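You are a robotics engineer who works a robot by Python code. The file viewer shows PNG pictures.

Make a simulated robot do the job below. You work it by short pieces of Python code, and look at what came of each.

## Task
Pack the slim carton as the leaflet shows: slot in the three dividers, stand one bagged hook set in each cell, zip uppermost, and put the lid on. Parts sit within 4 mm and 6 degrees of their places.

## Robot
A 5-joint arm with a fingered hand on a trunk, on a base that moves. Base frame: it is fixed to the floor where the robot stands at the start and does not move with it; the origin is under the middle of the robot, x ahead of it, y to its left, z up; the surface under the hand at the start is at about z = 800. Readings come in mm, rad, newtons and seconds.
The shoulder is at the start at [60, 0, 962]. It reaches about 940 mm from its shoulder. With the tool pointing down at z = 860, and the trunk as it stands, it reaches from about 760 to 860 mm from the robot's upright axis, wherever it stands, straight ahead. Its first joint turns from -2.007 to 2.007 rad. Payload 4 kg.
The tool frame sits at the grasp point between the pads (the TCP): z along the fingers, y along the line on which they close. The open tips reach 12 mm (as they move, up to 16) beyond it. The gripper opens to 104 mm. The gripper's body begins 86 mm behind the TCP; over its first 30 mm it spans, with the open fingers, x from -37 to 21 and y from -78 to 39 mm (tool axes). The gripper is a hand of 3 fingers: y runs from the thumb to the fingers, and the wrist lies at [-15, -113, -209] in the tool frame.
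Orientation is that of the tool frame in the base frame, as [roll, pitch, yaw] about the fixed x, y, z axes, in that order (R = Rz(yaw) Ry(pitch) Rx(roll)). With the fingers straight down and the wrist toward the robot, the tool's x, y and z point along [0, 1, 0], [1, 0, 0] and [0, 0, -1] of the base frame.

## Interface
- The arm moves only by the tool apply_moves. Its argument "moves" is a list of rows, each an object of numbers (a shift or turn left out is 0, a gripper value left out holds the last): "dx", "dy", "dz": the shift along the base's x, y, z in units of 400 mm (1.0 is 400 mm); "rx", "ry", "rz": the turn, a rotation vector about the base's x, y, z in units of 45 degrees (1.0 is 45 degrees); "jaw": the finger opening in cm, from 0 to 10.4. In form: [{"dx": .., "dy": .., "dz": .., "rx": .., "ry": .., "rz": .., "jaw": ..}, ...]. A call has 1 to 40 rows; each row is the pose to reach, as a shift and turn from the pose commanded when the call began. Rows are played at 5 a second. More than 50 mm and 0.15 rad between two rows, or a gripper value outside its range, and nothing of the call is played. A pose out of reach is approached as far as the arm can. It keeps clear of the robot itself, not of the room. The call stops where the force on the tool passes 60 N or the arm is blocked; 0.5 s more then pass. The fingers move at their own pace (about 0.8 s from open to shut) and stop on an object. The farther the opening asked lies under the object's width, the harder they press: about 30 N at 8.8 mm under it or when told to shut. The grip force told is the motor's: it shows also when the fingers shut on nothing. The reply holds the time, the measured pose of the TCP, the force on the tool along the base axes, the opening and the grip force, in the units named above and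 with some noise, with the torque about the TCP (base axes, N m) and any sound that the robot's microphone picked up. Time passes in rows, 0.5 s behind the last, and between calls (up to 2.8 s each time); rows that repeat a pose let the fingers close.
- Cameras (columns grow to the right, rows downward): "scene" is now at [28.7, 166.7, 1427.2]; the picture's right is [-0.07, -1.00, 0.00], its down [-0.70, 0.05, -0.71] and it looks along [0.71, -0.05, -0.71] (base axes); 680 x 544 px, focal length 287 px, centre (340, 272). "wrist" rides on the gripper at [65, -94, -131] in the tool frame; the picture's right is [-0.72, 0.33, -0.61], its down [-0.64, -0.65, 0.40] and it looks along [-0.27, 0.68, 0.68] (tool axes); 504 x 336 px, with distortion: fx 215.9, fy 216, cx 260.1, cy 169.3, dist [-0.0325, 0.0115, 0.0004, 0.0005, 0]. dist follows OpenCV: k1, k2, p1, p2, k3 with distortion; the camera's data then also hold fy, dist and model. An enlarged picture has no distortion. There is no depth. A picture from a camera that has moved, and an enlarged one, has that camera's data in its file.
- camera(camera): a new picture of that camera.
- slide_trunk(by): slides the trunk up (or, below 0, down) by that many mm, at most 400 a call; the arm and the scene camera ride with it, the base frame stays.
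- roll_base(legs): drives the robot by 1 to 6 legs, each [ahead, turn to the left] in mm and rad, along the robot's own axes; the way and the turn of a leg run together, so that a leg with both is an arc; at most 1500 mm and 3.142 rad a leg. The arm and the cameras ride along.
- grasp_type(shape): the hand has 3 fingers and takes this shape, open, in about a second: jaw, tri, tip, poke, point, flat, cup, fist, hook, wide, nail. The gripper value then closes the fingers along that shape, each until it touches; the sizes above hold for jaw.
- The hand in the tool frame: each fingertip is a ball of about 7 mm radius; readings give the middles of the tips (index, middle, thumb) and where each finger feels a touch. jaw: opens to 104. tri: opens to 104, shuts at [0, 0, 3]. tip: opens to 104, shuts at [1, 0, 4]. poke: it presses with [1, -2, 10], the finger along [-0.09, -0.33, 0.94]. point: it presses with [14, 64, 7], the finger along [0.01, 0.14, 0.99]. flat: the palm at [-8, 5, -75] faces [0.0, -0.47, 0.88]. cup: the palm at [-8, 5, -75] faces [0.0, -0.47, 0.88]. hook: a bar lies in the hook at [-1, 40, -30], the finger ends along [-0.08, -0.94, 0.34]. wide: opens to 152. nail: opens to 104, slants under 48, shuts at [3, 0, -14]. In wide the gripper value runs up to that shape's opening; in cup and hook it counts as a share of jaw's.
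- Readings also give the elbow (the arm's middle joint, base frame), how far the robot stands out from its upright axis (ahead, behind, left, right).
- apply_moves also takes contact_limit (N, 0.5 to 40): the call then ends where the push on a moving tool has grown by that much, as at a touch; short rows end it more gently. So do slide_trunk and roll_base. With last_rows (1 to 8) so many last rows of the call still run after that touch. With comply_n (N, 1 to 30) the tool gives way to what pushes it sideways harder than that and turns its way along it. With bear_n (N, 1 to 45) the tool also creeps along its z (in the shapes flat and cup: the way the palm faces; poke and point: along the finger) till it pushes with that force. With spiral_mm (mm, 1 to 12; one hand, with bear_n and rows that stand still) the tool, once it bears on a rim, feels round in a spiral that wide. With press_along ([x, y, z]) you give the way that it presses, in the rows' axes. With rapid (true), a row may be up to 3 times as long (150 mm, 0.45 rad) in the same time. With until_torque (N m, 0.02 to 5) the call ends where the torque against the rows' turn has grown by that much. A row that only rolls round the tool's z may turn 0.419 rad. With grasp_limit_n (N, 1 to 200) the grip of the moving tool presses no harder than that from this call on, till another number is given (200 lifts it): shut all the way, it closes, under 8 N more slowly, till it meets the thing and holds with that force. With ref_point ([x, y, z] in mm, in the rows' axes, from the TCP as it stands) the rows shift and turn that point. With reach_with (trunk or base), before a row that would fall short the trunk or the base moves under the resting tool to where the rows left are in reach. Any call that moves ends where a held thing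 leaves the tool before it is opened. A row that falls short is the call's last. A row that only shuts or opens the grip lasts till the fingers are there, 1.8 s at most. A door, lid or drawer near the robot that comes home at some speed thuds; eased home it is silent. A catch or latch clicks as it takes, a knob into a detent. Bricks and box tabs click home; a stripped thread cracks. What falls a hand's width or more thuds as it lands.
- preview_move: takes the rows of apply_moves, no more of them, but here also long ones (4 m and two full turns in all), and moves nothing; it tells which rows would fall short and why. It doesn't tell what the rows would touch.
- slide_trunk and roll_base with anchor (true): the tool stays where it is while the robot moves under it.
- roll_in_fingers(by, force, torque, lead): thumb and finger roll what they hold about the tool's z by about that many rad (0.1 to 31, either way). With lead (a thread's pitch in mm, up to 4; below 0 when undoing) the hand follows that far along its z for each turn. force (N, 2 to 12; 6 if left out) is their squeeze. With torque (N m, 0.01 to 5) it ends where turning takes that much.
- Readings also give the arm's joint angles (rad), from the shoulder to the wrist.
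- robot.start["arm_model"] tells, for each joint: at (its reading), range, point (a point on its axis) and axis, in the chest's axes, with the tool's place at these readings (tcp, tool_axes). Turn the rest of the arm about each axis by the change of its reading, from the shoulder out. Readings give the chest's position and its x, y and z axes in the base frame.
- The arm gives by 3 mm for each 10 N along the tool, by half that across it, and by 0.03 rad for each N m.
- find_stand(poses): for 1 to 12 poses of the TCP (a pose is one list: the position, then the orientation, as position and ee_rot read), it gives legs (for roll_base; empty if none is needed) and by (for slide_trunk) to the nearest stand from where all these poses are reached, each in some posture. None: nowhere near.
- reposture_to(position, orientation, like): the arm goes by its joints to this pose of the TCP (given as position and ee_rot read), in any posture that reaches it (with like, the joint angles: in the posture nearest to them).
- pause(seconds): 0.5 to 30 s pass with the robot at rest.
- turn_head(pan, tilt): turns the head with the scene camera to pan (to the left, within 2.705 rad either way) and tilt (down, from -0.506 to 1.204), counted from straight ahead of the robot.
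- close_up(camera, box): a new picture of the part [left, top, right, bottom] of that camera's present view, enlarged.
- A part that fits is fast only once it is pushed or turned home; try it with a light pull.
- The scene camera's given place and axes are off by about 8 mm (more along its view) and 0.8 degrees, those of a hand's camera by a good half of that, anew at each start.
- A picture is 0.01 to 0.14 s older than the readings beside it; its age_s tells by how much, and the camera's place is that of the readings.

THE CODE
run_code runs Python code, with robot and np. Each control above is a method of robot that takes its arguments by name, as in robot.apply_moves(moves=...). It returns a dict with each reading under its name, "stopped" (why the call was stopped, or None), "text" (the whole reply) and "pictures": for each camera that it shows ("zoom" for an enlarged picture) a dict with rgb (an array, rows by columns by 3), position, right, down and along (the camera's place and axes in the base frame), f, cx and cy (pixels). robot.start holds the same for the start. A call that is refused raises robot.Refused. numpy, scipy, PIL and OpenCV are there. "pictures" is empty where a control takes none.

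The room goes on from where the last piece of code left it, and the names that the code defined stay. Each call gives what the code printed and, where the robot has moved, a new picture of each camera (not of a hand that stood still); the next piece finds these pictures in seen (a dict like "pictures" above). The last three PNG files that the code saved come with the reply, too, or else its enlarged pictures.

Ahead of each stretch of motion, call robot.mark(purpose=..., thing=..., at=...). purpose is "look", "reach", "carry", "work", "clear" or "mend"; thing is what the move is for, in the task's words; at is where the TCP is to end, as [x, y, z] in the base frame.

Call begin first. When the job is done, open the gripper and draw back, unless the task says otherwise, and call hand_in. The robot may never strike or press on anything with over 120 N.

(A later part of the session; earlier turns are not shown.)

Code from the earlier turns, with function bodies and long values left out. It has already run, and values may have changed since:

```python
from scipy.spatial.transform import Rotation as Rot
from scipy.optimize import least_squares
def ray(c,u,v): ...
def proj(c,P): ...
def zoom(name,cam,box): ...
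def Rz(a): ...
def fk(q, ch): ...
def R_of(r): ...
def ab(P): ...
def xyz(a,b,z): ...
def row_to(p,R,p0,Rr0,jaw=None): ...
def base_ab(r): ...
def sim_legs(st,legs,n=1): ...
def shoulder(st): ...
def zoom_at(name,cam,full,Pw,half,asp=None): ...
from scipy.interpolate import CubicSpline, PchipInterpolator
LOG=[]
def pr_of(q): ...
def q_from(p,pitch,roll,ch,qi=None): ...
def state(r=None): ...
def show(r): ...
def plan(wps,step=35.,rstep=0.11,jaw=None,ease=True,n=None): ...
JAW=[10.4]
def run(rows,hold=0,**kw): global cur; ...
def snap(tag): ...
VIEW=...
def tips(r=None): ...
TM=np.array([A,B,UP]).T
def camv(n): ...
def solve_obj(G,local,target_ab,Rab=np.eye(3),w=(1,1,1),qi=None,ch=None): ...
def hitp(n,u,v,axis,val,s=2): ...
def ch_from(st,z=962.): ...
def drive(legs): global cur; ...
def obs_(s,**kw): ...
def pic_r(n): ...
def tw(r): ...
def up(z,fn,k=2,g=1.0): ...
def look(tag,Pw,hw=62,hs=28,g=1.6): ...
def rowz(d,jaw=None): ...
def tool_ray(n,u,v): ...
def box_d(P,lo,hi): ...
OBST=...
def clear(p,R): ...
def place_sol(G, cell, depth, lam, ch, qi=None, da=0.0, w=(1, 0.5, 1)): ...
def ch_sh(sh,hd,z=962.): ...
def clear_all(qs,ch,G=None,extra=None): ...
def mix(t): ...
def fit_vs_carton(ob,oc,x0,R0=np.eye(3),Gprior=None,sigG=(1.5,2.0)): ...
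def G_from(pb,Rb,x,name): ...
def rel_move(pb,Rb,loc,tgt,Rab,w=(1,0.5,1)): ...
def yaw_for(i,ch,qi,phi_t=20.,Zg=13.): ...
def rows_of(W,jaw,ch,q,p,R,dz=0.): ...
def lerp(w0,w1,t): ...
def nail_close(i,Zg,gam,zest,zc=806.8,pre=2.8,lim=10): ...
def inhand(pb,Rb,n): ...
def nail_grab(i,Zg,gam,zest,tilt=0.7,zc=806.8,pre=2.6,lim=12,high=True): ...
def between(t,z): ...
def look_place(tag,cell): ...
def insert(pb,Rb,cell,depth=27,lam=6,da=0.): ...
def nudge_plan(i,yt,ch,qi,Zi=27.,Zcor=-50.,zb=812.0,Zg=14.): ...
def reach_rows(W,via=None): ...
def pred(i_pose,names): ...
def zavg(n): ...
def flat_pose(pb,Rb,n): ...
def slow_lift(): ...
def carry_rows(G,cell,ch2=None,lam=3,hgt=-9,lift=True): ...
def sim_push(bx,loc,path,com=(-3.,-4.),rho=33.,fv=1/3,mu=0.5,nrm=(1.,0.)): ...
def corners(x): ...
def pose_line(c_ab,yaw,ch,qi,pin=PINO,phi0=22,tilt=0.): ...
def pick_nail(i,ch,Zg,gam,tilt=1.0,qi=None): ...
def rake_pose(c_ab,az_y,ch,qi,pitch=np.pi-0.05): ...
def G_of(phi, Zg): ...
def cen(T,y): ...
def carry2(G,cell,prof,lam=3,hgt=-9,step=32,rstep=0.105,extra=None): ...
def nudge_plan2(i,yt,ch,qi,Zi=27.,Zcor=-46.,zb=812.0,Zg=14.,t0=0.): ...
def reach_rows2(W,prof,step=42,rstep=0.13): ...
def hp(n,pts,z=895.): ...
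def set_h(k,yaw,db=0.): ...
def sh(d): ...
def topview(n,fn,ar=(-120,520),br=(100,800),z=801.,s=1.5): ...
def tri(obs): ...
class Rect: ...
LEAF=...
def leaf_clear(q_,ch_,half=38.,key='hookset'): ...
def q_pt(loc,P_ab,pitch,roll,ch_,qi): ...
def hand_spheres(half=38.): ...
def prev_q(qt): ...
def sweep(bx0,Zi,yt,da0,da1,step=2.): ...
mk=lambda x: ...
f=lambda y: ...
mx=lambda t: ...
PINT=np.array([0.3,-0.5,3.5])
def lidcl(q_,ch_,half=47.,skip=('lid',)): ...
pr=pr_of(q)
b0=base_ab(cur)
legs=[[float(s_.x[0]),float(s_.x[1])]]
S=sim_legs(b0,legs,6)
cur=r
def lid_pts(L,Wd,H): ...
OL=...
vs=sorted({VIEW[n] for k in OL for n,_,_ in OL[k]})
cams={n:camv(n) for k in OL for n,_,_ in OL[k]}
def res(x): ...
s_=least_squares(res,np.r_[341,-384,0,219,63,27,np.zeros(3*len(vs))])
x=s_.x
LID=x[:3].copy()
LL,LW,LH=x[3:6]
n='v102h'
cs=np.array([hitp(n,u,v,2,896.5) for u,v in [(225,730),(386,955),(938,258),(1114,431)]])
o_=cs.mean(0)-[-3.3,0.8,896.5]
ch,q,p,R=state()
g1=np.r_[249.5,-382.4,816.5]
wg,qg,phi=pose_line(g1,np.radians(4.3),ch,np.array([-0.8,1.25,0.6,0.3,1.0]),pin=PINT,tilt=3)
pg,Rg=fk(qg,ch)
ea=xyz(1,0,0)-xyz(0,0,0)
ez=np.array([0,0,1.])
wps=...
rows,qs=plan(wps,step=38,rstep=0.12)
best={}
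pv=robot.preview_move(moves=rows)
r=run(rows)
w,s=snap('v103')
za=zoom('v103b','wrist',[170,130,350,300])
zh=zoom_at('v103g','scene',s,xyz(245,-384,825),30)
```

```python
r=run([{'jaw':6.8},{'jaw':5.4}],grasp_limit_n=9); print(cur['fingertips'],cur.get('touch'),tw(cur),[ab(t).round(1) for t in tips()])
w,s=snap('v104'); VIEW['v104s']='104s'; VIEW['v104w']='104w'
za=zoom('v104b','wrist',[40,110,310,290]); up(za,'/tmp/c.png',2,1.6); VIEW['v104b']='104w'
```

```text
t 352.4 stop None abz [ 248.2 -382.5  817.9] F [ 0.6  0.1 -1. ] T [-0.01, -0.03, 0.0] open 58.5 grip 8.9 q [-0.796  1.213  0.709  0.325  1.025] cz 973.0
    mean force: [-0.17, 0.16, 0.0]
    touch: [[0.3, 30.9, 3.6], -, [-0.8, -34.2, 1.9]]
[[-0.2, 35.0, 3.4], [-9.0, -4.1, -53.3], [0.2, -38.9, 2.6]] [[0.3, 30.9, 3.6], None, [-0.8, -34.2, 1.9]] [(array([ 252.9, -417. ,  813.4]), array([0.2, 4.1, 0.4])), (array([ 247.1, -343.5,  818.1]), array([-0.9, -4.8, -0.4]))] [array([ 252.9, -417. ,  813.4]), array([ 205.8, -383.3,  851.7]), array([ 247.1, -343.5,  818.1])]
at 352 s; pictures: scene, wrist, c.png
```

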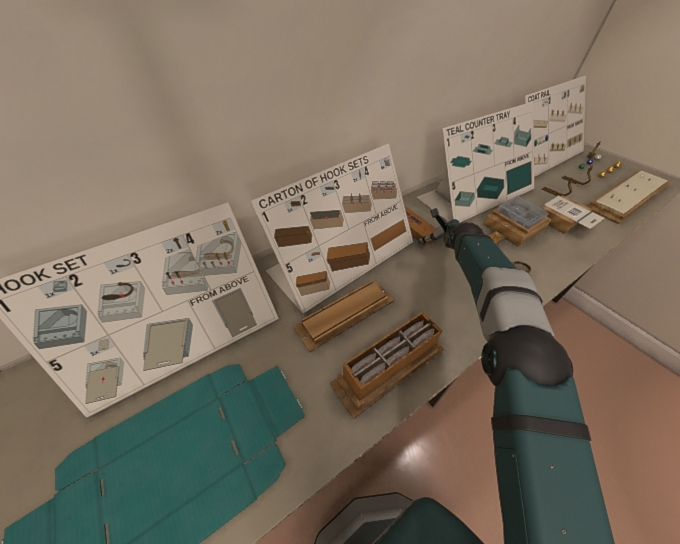

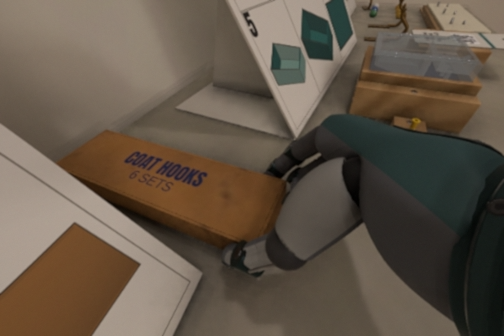

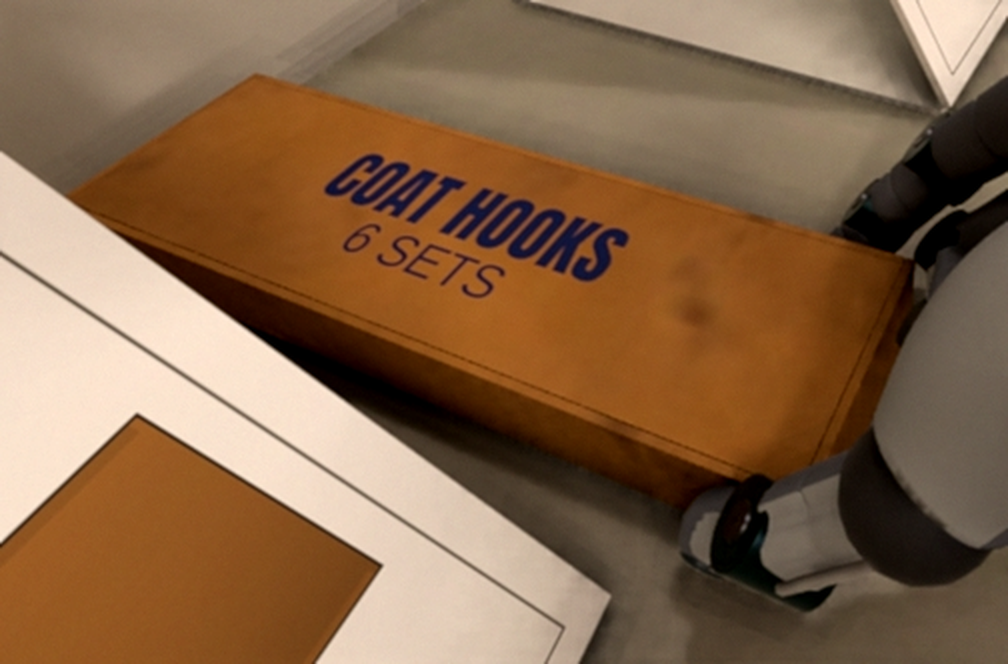

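```python
def fit_lid(obs,x0,free6=False,sig=1.3,verbose=True):
    M=lid_pts(LL,LW,LH); vs=sorted({VIEW[n] for k in obs for n,_,_ in obs[k]}); cams={n:camv(n) for k in obs for n,_,_ in obs[k]}
    sc=[v for v in vs if v[-1]=='s'] if any(v[-1]=='w' for v in vs) else []
    def pose(x): return x[:3],Rot.from_rotvec(x[3:6]).as_matrix()@Rz(x0[2])
    def res(x):
        p_,R_=pose(x); o=[proj(cams[n],xyz(*(p_+R_@M[k]+(x[6:9] if VIEW[n] in sc else 0))))[0]-[u,v] for k in obs for n,u,v in obs[k]]
        o.append(x[6:9]/sig)
        if not free6: o.append([(x[2]-800.5)/1.0,np.degrees(x[3])/0.4,np.degrees(x[4])/0.4])
        return np.concatenate(o)
    s_=least_squares(res,np.r_[x0[:2],x0[3] if len(x0)>3 else 800.5,np.zeros(6)]); p_,R_=pose(s_.x); y=np.arctan2(R_[1,0],R_[0,0])
    if verbose: print('lid',p_.round(1),'yaw',np.degrees(y).round(2),'tilt long/across',np.degrees(np.arcsin(R_[2,:2])).round(2),'off',s_.x[6:].round(1),'res',res(s_.x).round(1))
    return p_,R_,y
pl,Rl,yl=fit_lid(obs_(2,fRt=[('v104b',254,73)],nRt=[('v104b',915,262)]),LID)
ch,q,p,R=state(); PIN1=np.array([0.,-2,3]); c0=ab(p+R@PIN1); yv=TM.T@R[:,1]; psi0=np.degrees(np.arctan2(yv[1],yv[0]))+90; t0=-np.degrees(np.arcsin(yv[2])); print(c0.round(1),psi0,t0)
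loc0=Rz(-yl)[:2,:2]@(c0[:2]-pl[:2]); skew=psi0-np.degrees(yl); print('pinch in lid',loc0.round(1),'skew',round(skew,2))
wP,qP,phiP=pose_line(np.r_[-3.3,0.8,895],np.radians(90),ch,np.array([-1.1,0.2,2.3,0.0,-0.5]),pin=PIN1); print('place',qP.round(3),phiP)
def yaw_needed(cxy):
    qq,e=q_pt(PIN1,np.r_[cxy,816],wP[1],wP[2],ch,np.array([-0.8,0.6,1.7])); return 90-np.degrees(qq[0]-qP[0]),qq
cf=np.array([26.,-366]); yf=69.
for _ in range(3): cen2=cf-Rz(np.radians(yf))[:2,:2]@loc0; yf,q2=yaw_needed(cen2)
print('final centre',cen2.round(1),'yaw',round(yf,2),q2.round(2))
KK=np.array([[*c0,0],[228,c0[1],823,0],[150,c0[1]+1.5,828,0],[72,c0[1]+2.5,827,0],[44,-375,824,10],[31,-370,820,40],[*cf,c0[2],yf-np.degrees(yl)]])
sg=np.r_[0,np.cumsum(np.maximum(np.linalg.norm(np.diff(KK[:,:3],axis=0),axis=1)/26,np.abs(np.diff(KK[:,3]))/5.0))]; fK=PchipInterpolator(sg,KK)
N=int(sg[-1]*1.12)+1; uu=np.linspace(0,1,N+1)[1:]; uu=uu-0.35*np.sin(2*np.pi*uu)/(2*np.pi)
QS=[];qi=q;mind={}
edge=np.array([[sx,sy] for sx in np.linspace(-LL/2,LL/2,45) for sy in (-LW/2,LW/2)]+[[sx,sy] for sx in (-LL/2,LL/2) for sy in np.linspace(-LW/2,LW/2,13)])
for u_ in uu:
    k=fK(u_*sg[-1]); wp,qi,phi=pose_line(k[:3],np.radians(psi0+k[3]),ch,qi,pin=PIN1,tilt=t0); QS.append(qi)
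    Rl2=Rz(yl+np.radians(k[3]))[:2,:2]; E=k[:2]+(edge-loc0)@Rl2.T; E3=np.c_[E,np.full(len(E),803.)]
    d={'L-leaf':LEAF['cartonleaf'].d(E3).min(),**{'L-'+o:box_d(E3,*OBST[o]).min() for o in ('board','rackplate','holder')},**{kk:v[0] for kk,v in lidcl(qi,ch,37).items()}}
    for kk,v in d.items(): mind[kk]=round(min(mind.get(kk,999),float(v)),1)
rows=[row_to(*fk(q_,ch),p,R) for q_ in QS]; print(N,mind,QS[-1].round(2),phi, max(Rot.from_matrix(fk(QS[i+1],ch)[1]@fk(QS[i],ch)[1].T).magnitude() for i in range(N-1)))
print(robot.preview_move(moves=rows)['text'][:60])
```

```text
lid [ 341.1 -381.3  801. ] yaw 0.19 tilt long/across [ 0.21 -0.05] off [-0. -0.  0.] res [ 0.2  0.3 -0.1 -0.1 -0.  -0.   0.   0.5 -0.1 -0.5]
[ 250.2 -379.3  816.6] 4.419843771670898 3.0513058344917448
pinch in lid [-90.9   2.2] skew 4.23
place [-1.155 -0.02   2.33   0.126 -0.485] -17.599718485862603
final centre [  61.4 -282.3] yaw 68.51 [-0.78  0.65  1.62  0.17 -0.49]
24 {'L-leaf': 8.1, 'L-board': 11.4, 'L-rackplate': 55.4, 'L-holder': 49.6, 'table': 12.6, 'screws': 7.2, 'board': 10.1} [-0.67  0.73  1.48  0.2  -0.73] -26.524821138769543 0.16801834082150424
every row is in reach
fingertips at the last pose, as now be
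at 352 s; pictures: scene, wrist
```

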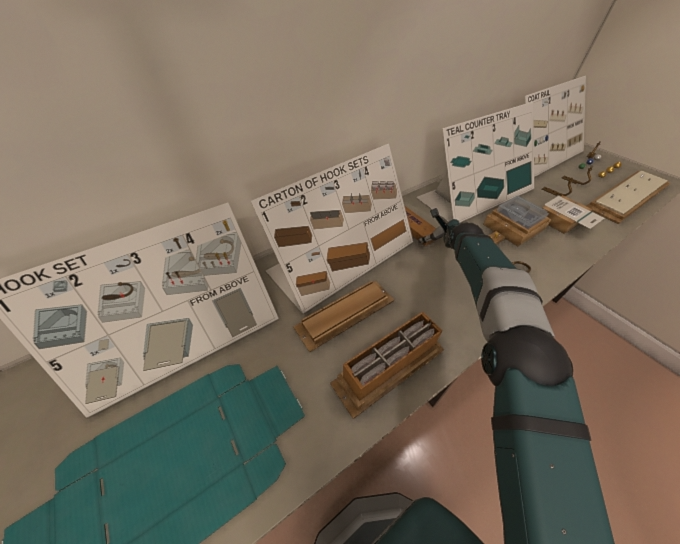

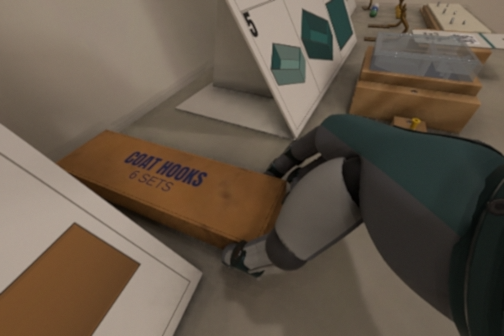

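```python
cf=np.array([20.,-368]); yf=69.
for _ in range(3): cen2=cf-Rz(np.radians(yf))[:2,:2]@loc0; yf,q2=yaw_needed(cen2)
print('final centre',cen2.round(1),'yaw',round(yf,2),q2.round(2))
KK=np.array([[*c0,0],[226,c0[1],824,0],[150,c0[1]+1,831,0],[62,c0[1]+1.5,829,0],[35,-376,825,9],[24,-371,820,38],[*cf,c0[2],yf-np.degrees(yl)]])
sg=np.r_[0,np.cumsum(np.maximum(np.linalg.norm(np.diff(KK[:,:3],axis=0),axis=1)/26,np.abs(np.diff(KK[:,3]))/4.2))]; fK=PchipInterpolator(sg,KK)
N=int(sg[-1]*1.12)+1; uu=np.linspace(0,1,N+1)[1:]; uu=uu-0.35*np.sin(2*np.pi*uu)/(2*np.pi)
QS=[];qi=q;mind={}
for u_ in uu:
    k=fK(u_*sg[-1]); wp,qi,phi=pose_line(k[:3],np.radians(psi0+k[3]),ch,qi,pin=PIN1,tilt=t0); QS.append(qi)
    Rl2=Rz(yl+np.radians(k[3]))[:2,:2]; E=k[:2]+(edge-loc0)@Rl2.T; E3=np.c_[E,np.full(len(E),803.)]
    d={'L-leaf':LEAF['cartonleaf'].d(E3).min(),**{'L-'+o:box_d(E3,*OBST[o]).min() for o in ('board','rackplate','holder')},**{kk:v[0] for kk,v in lidcl(qi,ch,37).items()}}
    for kk,v in d.items(): mind[kk]=round(min(mind.get(kk,999),float(v)),1)
mr=max(Rot.from_matrix(fk(QS[i+1],ch)[1]@fk(QS[i],ch)[1].T).magnitude() for i in range(N-1))
rows=[row_to(*fk(q_,ch),p,R) for q_ in QS]; print(N,mind,mr); assert mr<0.148 and mind['L-leaf']>12
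robot.mark(purpose='carry',thing='lid',at=list(map(float,fk(QS[-1],ch)[0])))
r=run(rows); print(cur['fingertips'],cur.get('touch'))
w,s=snap('v105'); VIEW['v105s']='105s'; VIEW['v105w']='105w'
za=zoom('v105b','wrist',[0,60,360,300]); up(za,'/tmp/c.png',2,1.6); VIEW['v105b']='105w'
zh=zoom_at('v105g','scene',s,xyz(*cen2,820),58); up(zh,'/tmp/b.png',2,1.5); VIEW['v105g']='105s'
```

```text
final centre [  56.1 -284.6] yaw 68.04 [-0.77  0.64  1.63  0.16 -0.49]
27 {'L-leaf': 16.8, 'L-board': 10.8, 'L-rackplate': 59.3, 'L-holder': 48.9, 'table': 12.6, 'screws': 7.2, 'board': 12.7} 0.14467412842000424
t 358.8 stop None abz [  21.1 -369.5  819. ] F [-0.1 -0.6  1.2] T [0.06, -0.02, -0.01] open 58.0 grip 8.9 q [-0.66   0.724  1.496  0.187 -0.731] cz 973.0
    touch: [[-0.1, 30.1, 4.4], -, [0.2, -34.4, 2.5]]
[[-0.2, 35.0, 3.4], [-8.2, -2.7, -58.1], [1.2, -38.9, 3.2]] [[-0.1, 30.1, 4.4], None, [0.2, -34.4, 2.5]]
at 359 s; pictures: scene, wrist, c.png, b.png
```

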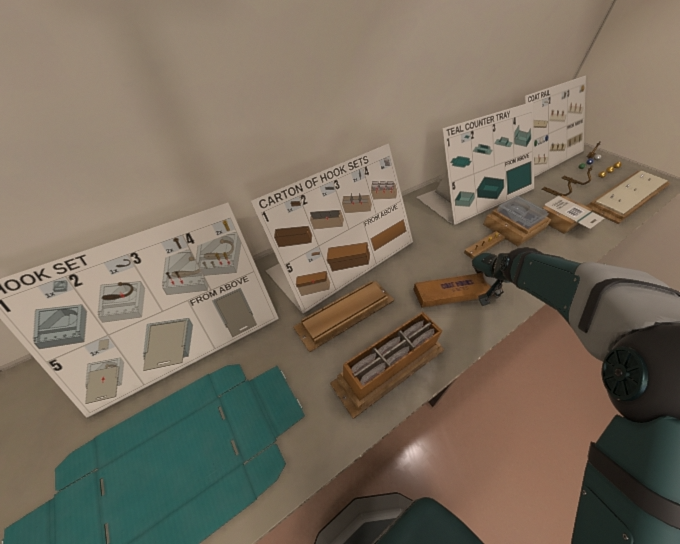

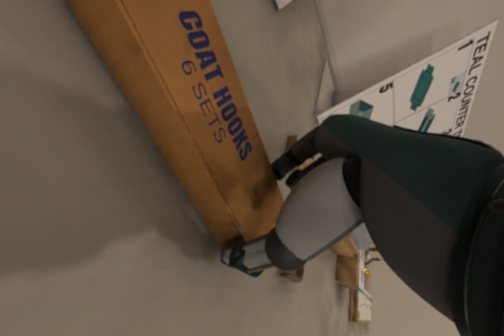

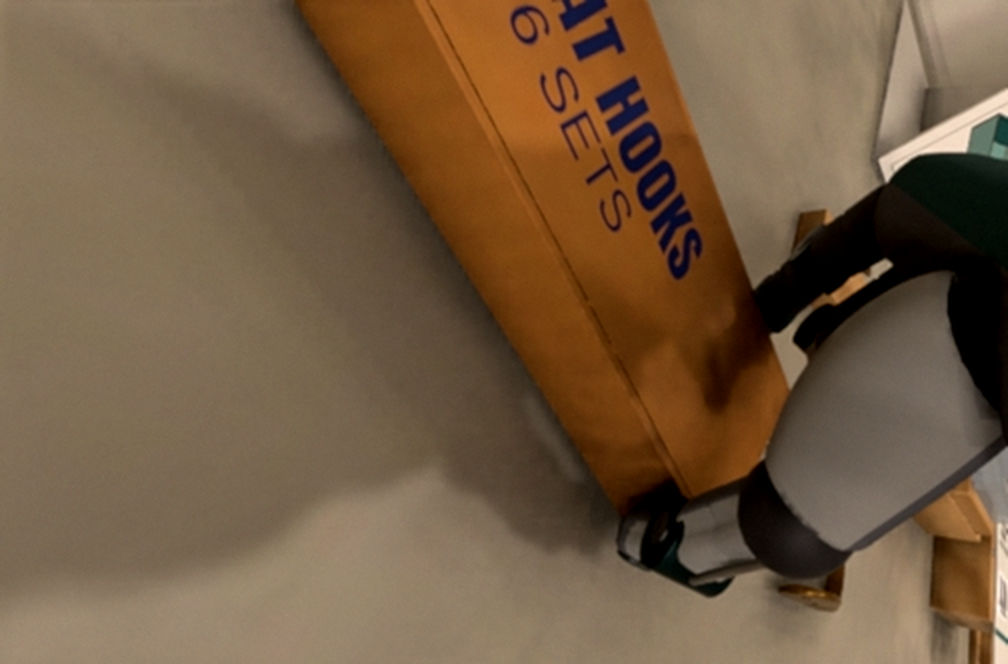

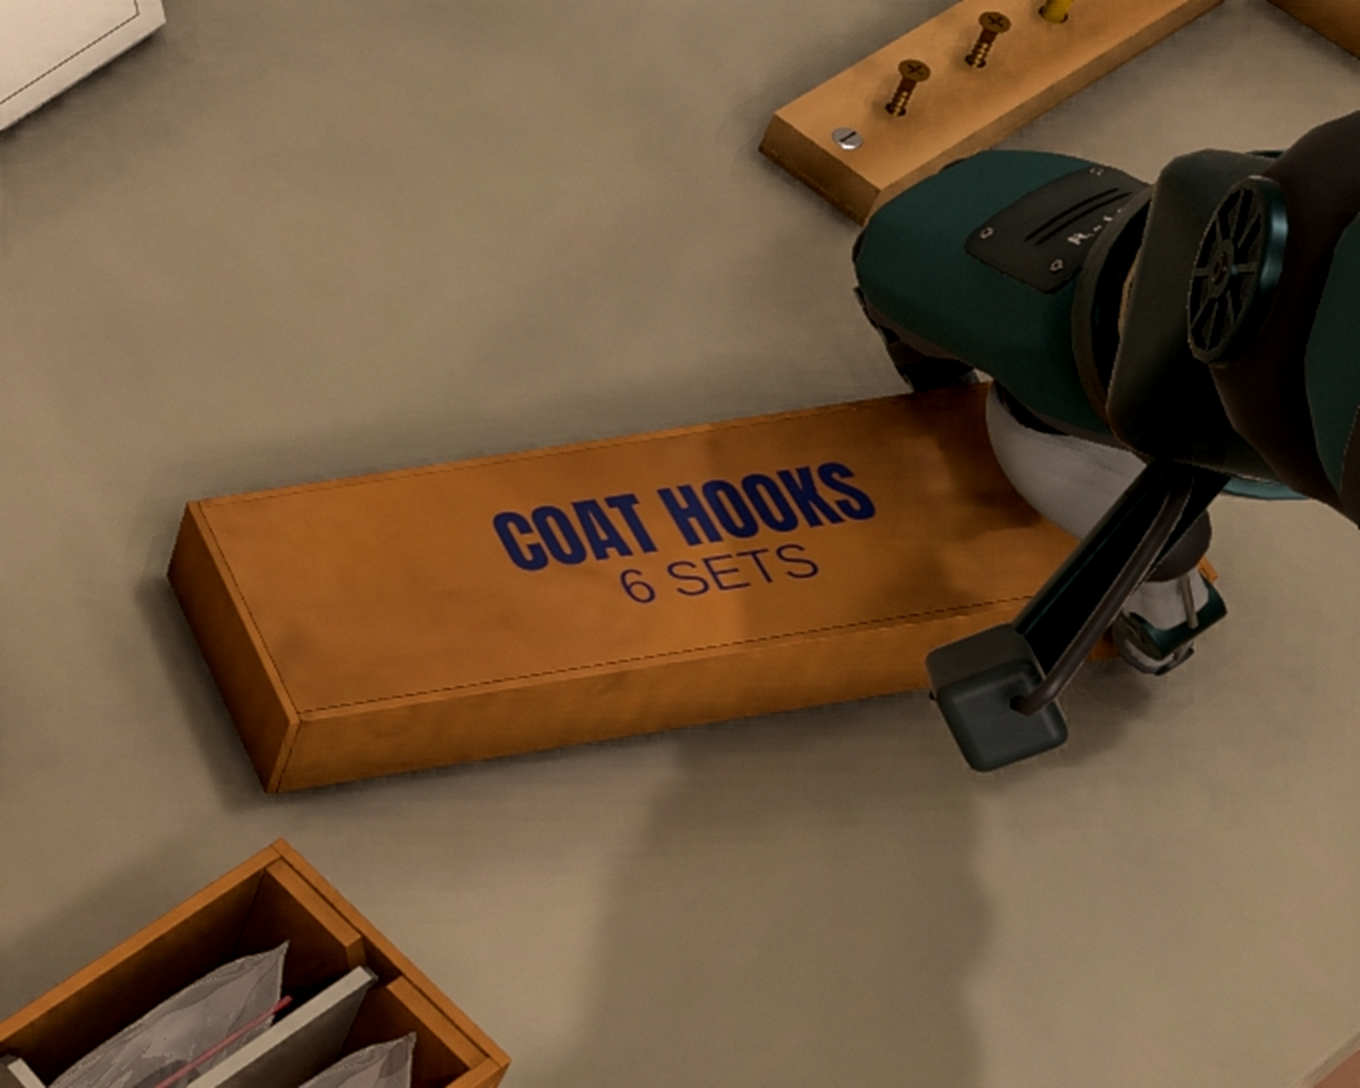

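```python
def line_res(c_,P0,P1,uv):
    # distance in px (undistorted enlargements) from uv to the image of the line P0-P1
    o,d=ray(c_,*uv); d=d/np.linalg.norm(d); n_=np.cross(P0-o,P1-o); n_/=np.linalg.norm(n_); return float(n_@d)*c_['f']/max(0.3,float(d@np.array(c_['along'])))
def fit_lid2(pts,lines,x0,free6=False,sig=1.5,verbose=True):
    M=lid_pts(LL,LW,LH); names={n for k in pts for n,_,_ in pts[k]}|{n for k in lines for n,_,_ in lines[k]}; cams={n:camv(n) for n in names}
    both=len({VIEW[n][-1] for n in names})>1
    def pose(x): return x[:3],Rot.from_rotvec(x[3:6]).as_matrix()@Rz(x0[2])
    def res(x):
        p_,R_=pose(x); Pt=lambda k,n: xyz(*(p_+R_@M[k]+(x[6:9] if both and VIEW[n][-1]=='s' else 0)))
        o=[proj(cams[n],Pt(k,n))[0]-[u,v] for k in pts for n,u,v in pts[k]]
        o.append([line_res(cams[n],Pt(k[:3],n),Pt(k[4:],n),(u,v)) for k in lines for n,u,v in lines[k]])
        o.append(x[6:9]/sig)
        if not free6: o.append([(x[2]-800.5)/1.0,np.degrees(x[3])/0.3,np.degrees(x[4])/0.3])
        return np.concatenate(o)
    s_=least_squares(res,np.r_[x0[:2],x0[3] if len(x0)>3 else 800.5,np.zeros(6)]); p_,R_=pose(s_.x); y=np.arctan2(R_[1,0],R_[0,0])
    if verbose: print('lid',p_.round(1),'yaw',np.degrees(y).round(2),'tilt long/across',np.degrees(np.arcsin(R_[2,:2])).round(2),'off',s_.x[6:].round(1),'res',res(s_.x).round(1))
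    return p_,R_,y
pts=obs_(2,fRt=[('v105g',188,502)],fRb=[('v105g',166,575)],fLt=[('v105g',295,722)],fLb=[('v105g',267,793)])
lns=obs_(2,nRt_fRt=[('v105g',600,440),('v105g',985,382)],nLb_fLb=[('v105g',925,689),('v105g',1112,658)],nLt_fLt=[('v105g',1020,607)])
x0=np.r_[cen2,np.radians(68)]
pl,Rl,yl=fit_lid2(pts,lns,x0)
lw=obs_(2,nRt_fRt=[('v105b',651,2),('v105b',790,392)],nLb_fLb=[('v105b',296,2),('v105b',618,512)])
for k in lw: lns[k]+=lw[k]
pl,Rl,yl=fit_lid2(pts,lns,x0)
print('needed',yaw_needed(pl[:2])[0])
ch,q,p,R=state(); c1=ab(p+R@PIN1); yv=TM.T@R[:,1]; print(c1.round(1),np.degrees(np.arctan2(yv[1],yv[0]))+90,(Rz(-yl)[:2,:2]@(c1[:2]-pl[:2])).round(1))
```

```text
lid [  54.4 -284.5  800.8] yaw 66.24 tilt long/across [0.28 0.18] off [0. 0. 0.] res [ 0.8  0.1  0.8 -0.5 -1.3  0.8 -0.2  0.2  0.3  0.4 -1.  -0.6  0.4  0.   0.   0.   0.3  1.1  0.2]
lid [  55.2 -284.5  801.8] yaw 66.25 tilt long/across [0.34 0.15] off [-1.   0.5 -0.3] res [ 0.8 -0.1  0.8 -0.7 -1.2  0.7 -0.2  0.1  0.2  0.4  1.3 -0.4 -0.9 -0.5  0.2 -0.7  0.5 -0.7  0.3 -0.2  1.3  1.2  0. ]
needed 67.98701484419709
[  18.8 -369.2  816.4] 72.01331634002307 [-92.1  -0.7]
at 359 s; pictures: none, as the robot has not moved
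```

```python
ch,q,p,R=state(); yv=TM.T@R[:,1]; psi1=np.degrees(np.arctan2(yv[1],yv[0]))+90; t1=-np.degrees(np.arcsin(yv[2])); c1=ab(p+R@PIN1)
dpsi=1.9; yl2=yl+np.radians(dpsi); loc1=Rz(-yl)[:2,:2]@(c1[:2]-pl[:2]); cen2=c1[:2]-Rz(yl2)[:2,:2]@loc1; print(cen2,yaw_needed(cen2)[0])
w1,qa,_=pose_line(c1,np.radians(psi1+dpsi),ch,q,pin=PIN1,tilt=t1)
PIN2=np.array([0.,-0.8,3.8])
qb,e=q_pt(PIN2,np.r_[cen2,817.5],wP[1],wP[2],ch,qa); w2=(fk(qb,ch)[0],wP[1],wP[2])
W=[lerp((p,*pr_of(q)),w1,0.6),w1,w1,w1]+[lerp(w1,w2,t) for t in (0.08,0.27,0.52,0.77,0.94,1.0)]; J=[5.4,5.4,7.0,8.0]+[8.0]*6
rows=rows_of(W,J,ch,q,p,R)
for w_ in W[3:]:
    qq=q_from(*w_,ch,q)[0]; p_,R_=fk(qq,ch); print([ (Rz(-yl2)@(ab(p_+R_@np.array(t))-np.r_[cen2,800.5])).round(0).tolist() for t in ([0,46.5,4.5],[0,-47.5,3.5],[-10,22,-32])],lidcl(qq,ch))
robot.mark(purpose='reach',thing='lid',at=list(map(float,w2[0])))
r=run(rows); print(cur['fingertips'],cur.get('touch'))
w,s=snap('v106'); VIEW['v106s']='106s'; VIEW['v106w']='106w'
za=zoom('v106b','wrist',[0,0,504,336]); up(za,'/tmp/c.png',2,1.6); VIEW['v106b']='106w'
zh=zoom_at('v106g','scene',s,xyz(*cen2,820),58); up(zh,'/tmp/b.png',2,1.5); VIEW['v106g']='106s'
```

```text
[  52.391 -283.368] 67.89986007075353
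[[-88.0, -49.0, 12.0], [-97.0, 44.0, 18.0], [-82.0, -25.0, 50.0]] {'table': (5.5, 0)}
[[-81.0, -49.0, 13.0], [-89.0, 45.0, 18.0], [-75.0, -25.0, 51.0]] {'table': (5.9, 0)}
[[-64.0, -49.0, 14.0], [-71.0, 45.0, 17.0], [-59.0, -25.0, 52.0]] {'table': (6.9, 0)}
[[-42.0, -48.0, 15.0], [-46.0, 46.0, 17.0], [-39.0, -24.0, 53.0]] {'table': (8.0, 0)}
[[-21.0, -48.0, 16.0], [-22.0, 46.0, 17.0], [-18.0, -23.0, 53.0]] {'table': (8.1, 3)}
[[-6.0, -47.0, 16.0], [-6.0, 47.0, 17.0], [-4.0, -23.0, 54.0]] {'table': (8.2, 3)}
[[-0.0, -47.0, 16.0], [0.0, 47.0, 17.0], [1.0, -23.0, 54.0]] {'table': (8.2, 3)}
t 361.9 stop None abz [  52.6 -284.   821.7] F [1.  0.8 0.7] T [0.02, -0.05, 0.01] open 81.5 grip 0.0 q [-0.768  0.625  1.651  0.161 -0.492] cz 973.0
[[0.0, 47.1, 3.6], [-8.7, -3.4, -48.2], [-0.4, -47.3, 3.4]] None
at 362 s; pictures: scene, wrist, c.png, b.png
```

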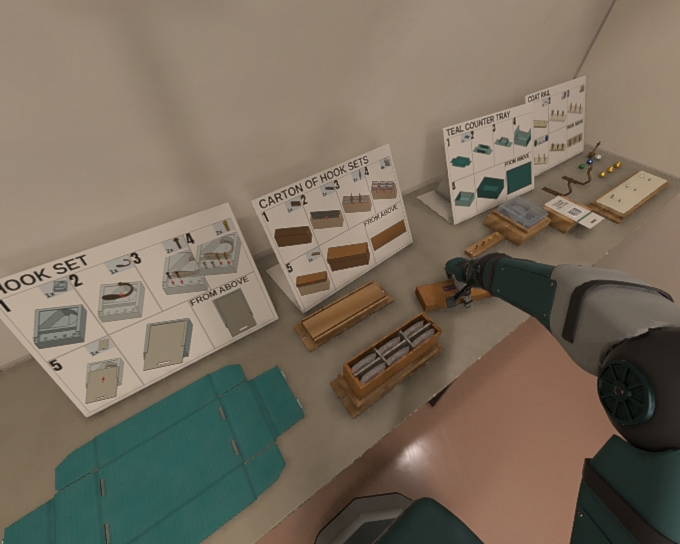

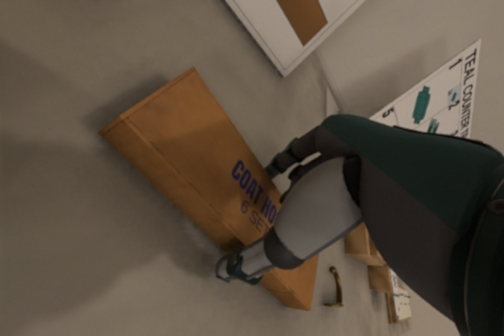

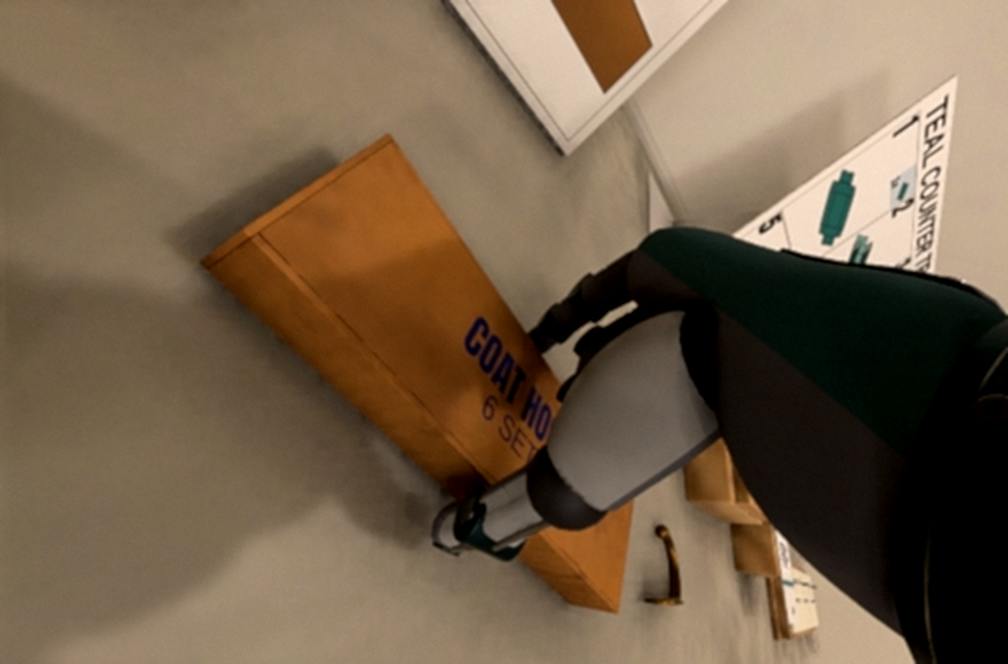

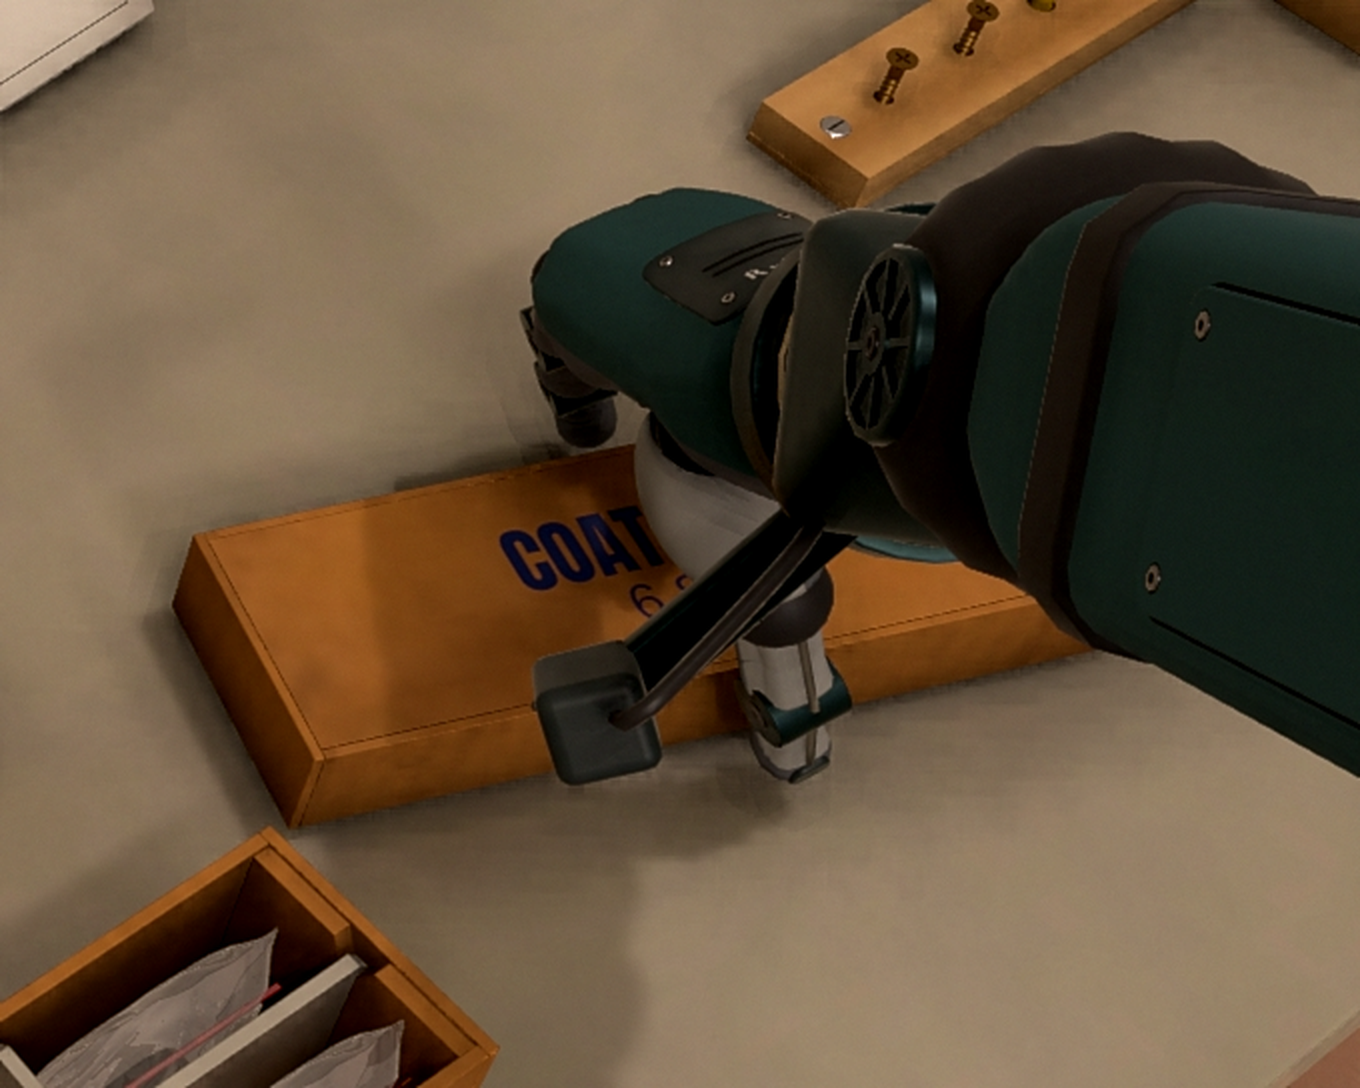

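```python
pts=obs_(2,fRt=[('v106g',193,536),('v106b',388,133)],fRb=[('v106g',172,605)],fLt=[('v106g',321,760),('v106b',247,233)],fLb=[('v106g',290,828),('v106b',200,263)],nLt=[('v106b',618,613)],nLb=[('v106b',567,602)])
lns=obs_(2,nRt_fRt=[('v106g',632,447)],nLb_fLb=[('v106g',1088,652)])
pl,Rl,yl=fit_lid2(pts,lns,np.r_[cen2,yl2]); print('needed',yaw_needed(pl[:2])[0])
ch,q,p,R=state(); print((Rz(-yl)@(ab(p+R@PIN2)-pl)).round(1))
r=run([{'jaw':6.8},{'jaw':5.2}],grasp_limit_n=15); print(cur['fingertips'],cur.get('touch'))
def lid_look(tag,scene_at=None,hs=75):
    w,s=snap('v'+tag); VIEW['v'+tag+'w']=tag+'w'; VIEW['v'+tag+'s']=tag+'s'
    za=zoom('v'+tag+'a','wrist',[60,55,240,175]); up(za,'/tmp/c.png',2,1.6); VIEW['v'+tag+'a']=tag+'w'
    zb=zoom('v'+tag+'b','wrist',[230,250,359,336]); up(zb,'/tmp/a.png',2,1.6); VIEW['v'+tag+'b']=tag+'w'
    if scene_at is not None:
        zh=zoom_at('v'+tag+'h','scene',s,xyz(*scene_at),hs); up(zh,'/tmp/b.png',2,1.6); VIEW['v'+tag+'h']=tag+'s'
lid_look('107')
```

```text
lid [  48.8 -284.3  800.2] yaw 69.81 tilt long/across [ 0.44 -0.04] off [-0.3  1.1 -0.4] res [ 1.4 -0.1  0.5  0.7  0.4  0.9 -1.6 -0.3 -1.  -0.8  0.1  0.1  0.3  0.5 -0.3 -0.5  1.1  0.3 -0.4 -0.3 -0.2  0.7 -0.3 -0.3  1.3 -0.7]
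needed 67.62008407248248
[ 1.3 -2.2 17.2]
t 363.6 stop None abz [  52.9 -284.2  821.8] F [ 0.4 -0.6 -0.1] T [0.02, 0.02, 0.02] open 58.4 grip 15.6 q [-0.768  0.627  1.649  0.161 -0.492] cz 973.0
    mean force: [-0.01, 0.12, 0.06]
    touch: [[0.3, 32.1, 4.1], -, [-0.3, -33.1, 2.9]]
[[0.4, 36.2, 4.4], [-9.0, -3.0, -53.3], [-0.5, -37.6, 2.6]] [[0.3, 32.1, 4.1], None, [-0.3, -33.1, 2.9]]
at 364 s; pictures: scene, wrist, c.png, a.png
```

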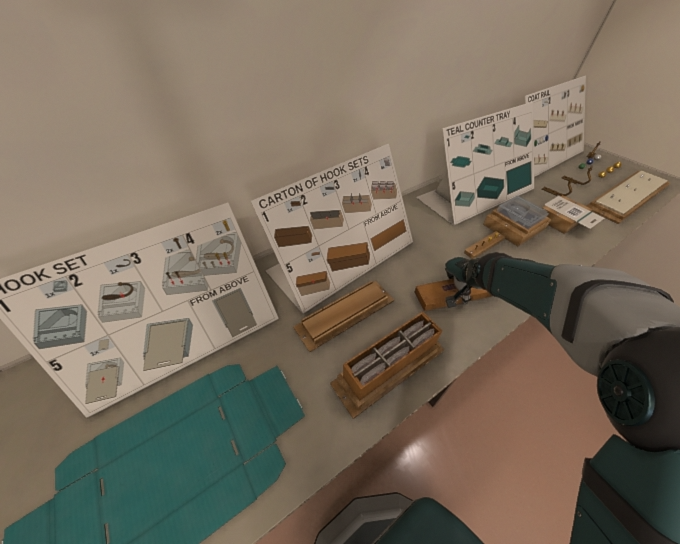

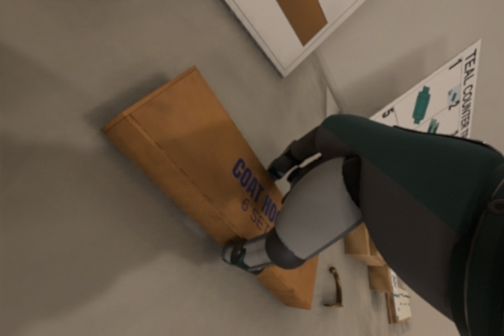

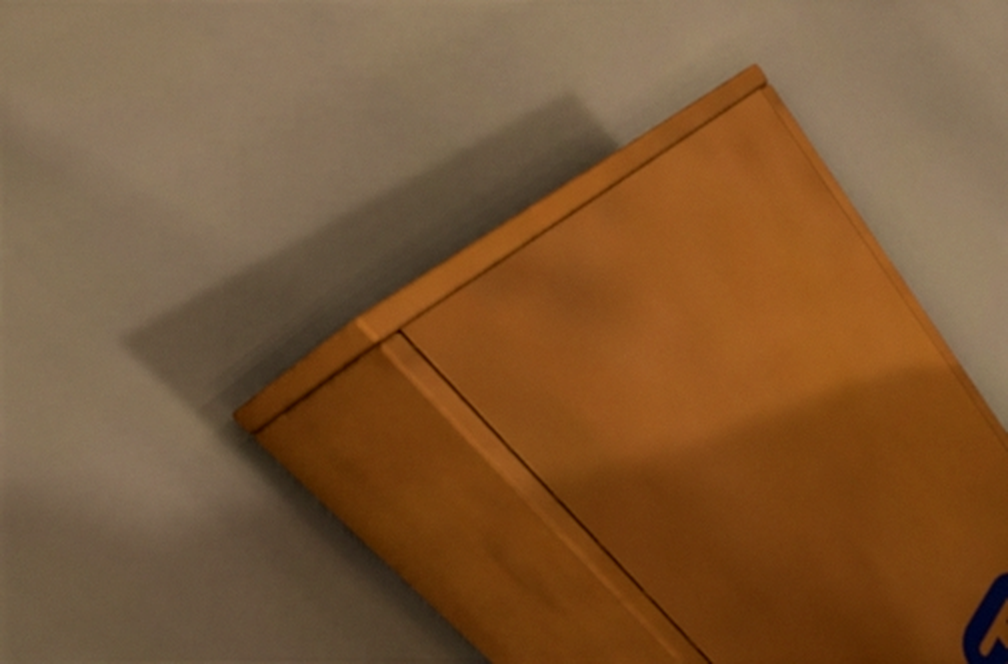

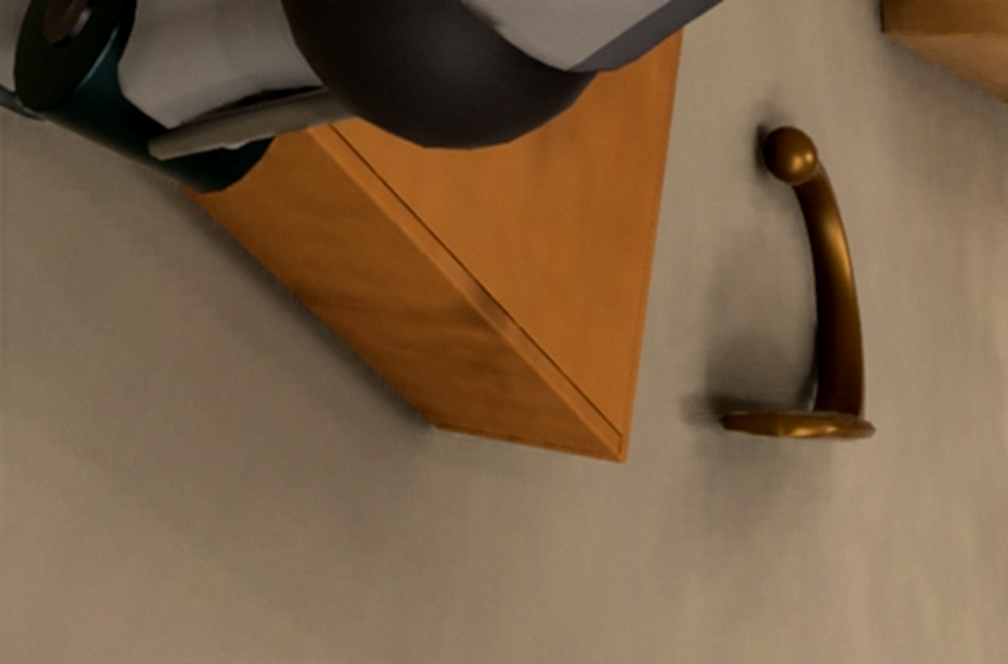

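```python
pts=obs_(2,fRt=[('v107a',756,64)],fLt=[('v107a',359,316)],fLb=[('v107a',232,416)],nLt=[('v107b',625,462)],nLb=[('v107b',437,427)])
lns=obs_(2,nRt_fRt=[('v107a',1007,432)],nLb_fLb=[('v107a',490,663),('v107b',190,193)],nLt_nRt=[('v107b',682,32)])
pl,Rl,yl=fit_lid2(pts,lns,np.r_[pl[:2],yl],free6=True)
def in_lid(n,u,v,pl,Rl,z):
    o,d=ray(camv(n),u/2,v/2); o=Rl.T@(ab(o)-pl); d=Rl.T@TM.T@d; return o+d*(z-o[2])/d[2]
print('inner',in_lid('v107a',766,87,pl,Rl,LH).round(1),in_lid('v107a',400,332,pl,Rl,LH).round(1),in_lid('v107b',622,436,pl,Rl,LH).round(1),'outer',in_lid('v107a',756,64,pl,Rl,LH).round(1),in_lid('v107a',359,316,pl,Rl,LH).round(1),in_lid('v107b',625,462,pl,Rl,LH).round(1))
def lidG(pl,Rl,n):
    rp=pic_r(n); Rt=R_of(rp); pt=np.array(rp['position']); return (Rt.T@(xyz(*pl)-pt),Rt.T@TM@Rl)
GL=lidG(pl,Rl,'v107a'); print(GL[0].round(1),np.degrees(Rot.from_matrix(GL[1]).as_rotvec()).round(2))
ch,q,p,R=state()
print('by fk',ab(p+R@GL[0]).round(1),np.degrees(Rot.from_matrix(TM.T@R@GL[1]).as_euler('xyz')).round(2))
for w_ in ((1,1,1),(0.1,1,1)):
    wp,e,qq=solve_obj(GL,[0,0,0],np.r_[-3.3,0.8,903],Rz(np.pi/2),w=w_,qi=qP); print(w_,qq.round(3),e.round(2))
# carton wall from the earlier wrist picture
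print(hitp('v99a',544,375,2,896.5).round(1),hitp('v99a',179,410,2,896.5).round(1),hitp('v99a',524,341,2,896.5).round(1))
```

```text
lid [  49.9 -283.9  801.3] yaw 69.44 tilt long/across [0.48 0.58] off [0. 0. 0.] res [-0.  -0.7 -0.   1.4 -0.4 -0.7  0.2 -0.   0.4  0.2  0.9 -1.6  0.3  0.3  0.   0.   0. ]
inner [106.9 -30.5  26.5] [107.1  29.5  26.5] [-107.6   29.3   26.5] outer [109.4 -31.4  26.5] [109.7  31.3  26.5] [-109.5   31.6   26.5]
[ 4.4 -1.8 18.3] [-177.55    2.26   28.61]
by fk [  50.7 -284.1  801.8] [ 0.51 -0.5  69.5 ]
(1, 1, 1) [-1.155 -0.071  2.308  0.189 -0.471] [ 0.95 -0.38  0.77]
(0.1, 1, 1) [-1.153 -0.066  2.298  0.205 -0.456] [ 1.71 -0.01  0.01]
[-32.8 108.6 896.5] [ 22.9 108.7 896.5] [-30.1 105.4 896.5]
at 364 s; pictures: none, as the robot has not moved
```

```python
wp,e,qh=solve_obj(GL,[0,0,0],np.r_[-3.3,0.8,906.5],Rz(np.radians(89.92)),w=(0.1,1,1),qi=qP); ph=wp[0]
p0r=np.array(pr_of(q)); p1r=np.array(wp[1:]); mx=lambda t: tuple(p0r*(1-t)+p1r*t)
def bt(t,z): P_=p*(1-t)+ph*t; P_[2]=z; return P_
zt=ph[2]
wps=[(bt(0.0,845),*mx(0)),(bt(0.07,895),*mx(0.1)),(bt(0.3,zt+14),*mx(0.4)),(bt(0.72,zt+16),*mx(0.85)),(ph,*p1r)]
rows,qs=plan(wps,step=30,rstep=0.1)
E3=np.c_[edge,np.zeros(len(edge))]
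dl=[box_d(np.array([ab(fk(q_,ch)[0]+fk(q_,ch)[1]@(GL[0]+GL[1]@v)) for v in E3]),*OBST['carton']).min() for q_ in qs]
print(len(rows),np.round(dl),[lidcl(q_,ch,37) for q_ in qs[-3:]],np.max(qs,0).round(2),np.min(qs,0).round(2))
pv=robot.preview_move(moves=rows); print(pv['text'][:60]); assert 'every row' in pv['text'] and min(dl)>5
for r_ in rows: r_.pop('jaw',None)
robot.mark(purpose='carry',thing='lid',at=list(map(float,ph-[0,0,34])))
r=run(rows); print(cur['fingertips'],cur.get('touch'))
lid_look('108',(-3,10,915),80)
```

```text
14 [74. 73. 64. 51. 31. 26. 26. 26. 26. 25. 22. 18. 12.  7.] [{}, {'carton': (28.4, 3)}, {'carton': (24.3, 3)}] [-0.77  0.6   2.29  0.34 -0.45] [-1.15 -0.07  1.63  0.2  -0.49]
every row is in reach
fingertips at the last pose, as now be
t 367.1 stop None abz [ -1.8   3.  924.9] F [-0.2 -0.3  0.3] T [-0.01, -0.01, 0.0] open 57.0 grip 15.4 q [-1.152 -0.075  2.295  0.216 -0.452] cz 973.0
    touch: [[0.1, 31.1, 4.0], -, [0.3, -33.3, 1.7]]
[[-0.2, 35.9, 4.3], [-9.3, -1.7, -59.0], [-0.5, -37.6, 2.6]] [[0.1, 31.1, 4.0], None, [0.3, -33.3, 1.7]]
at 367 s; pictures: scene, wrist, c.png, a.png, b.png
```

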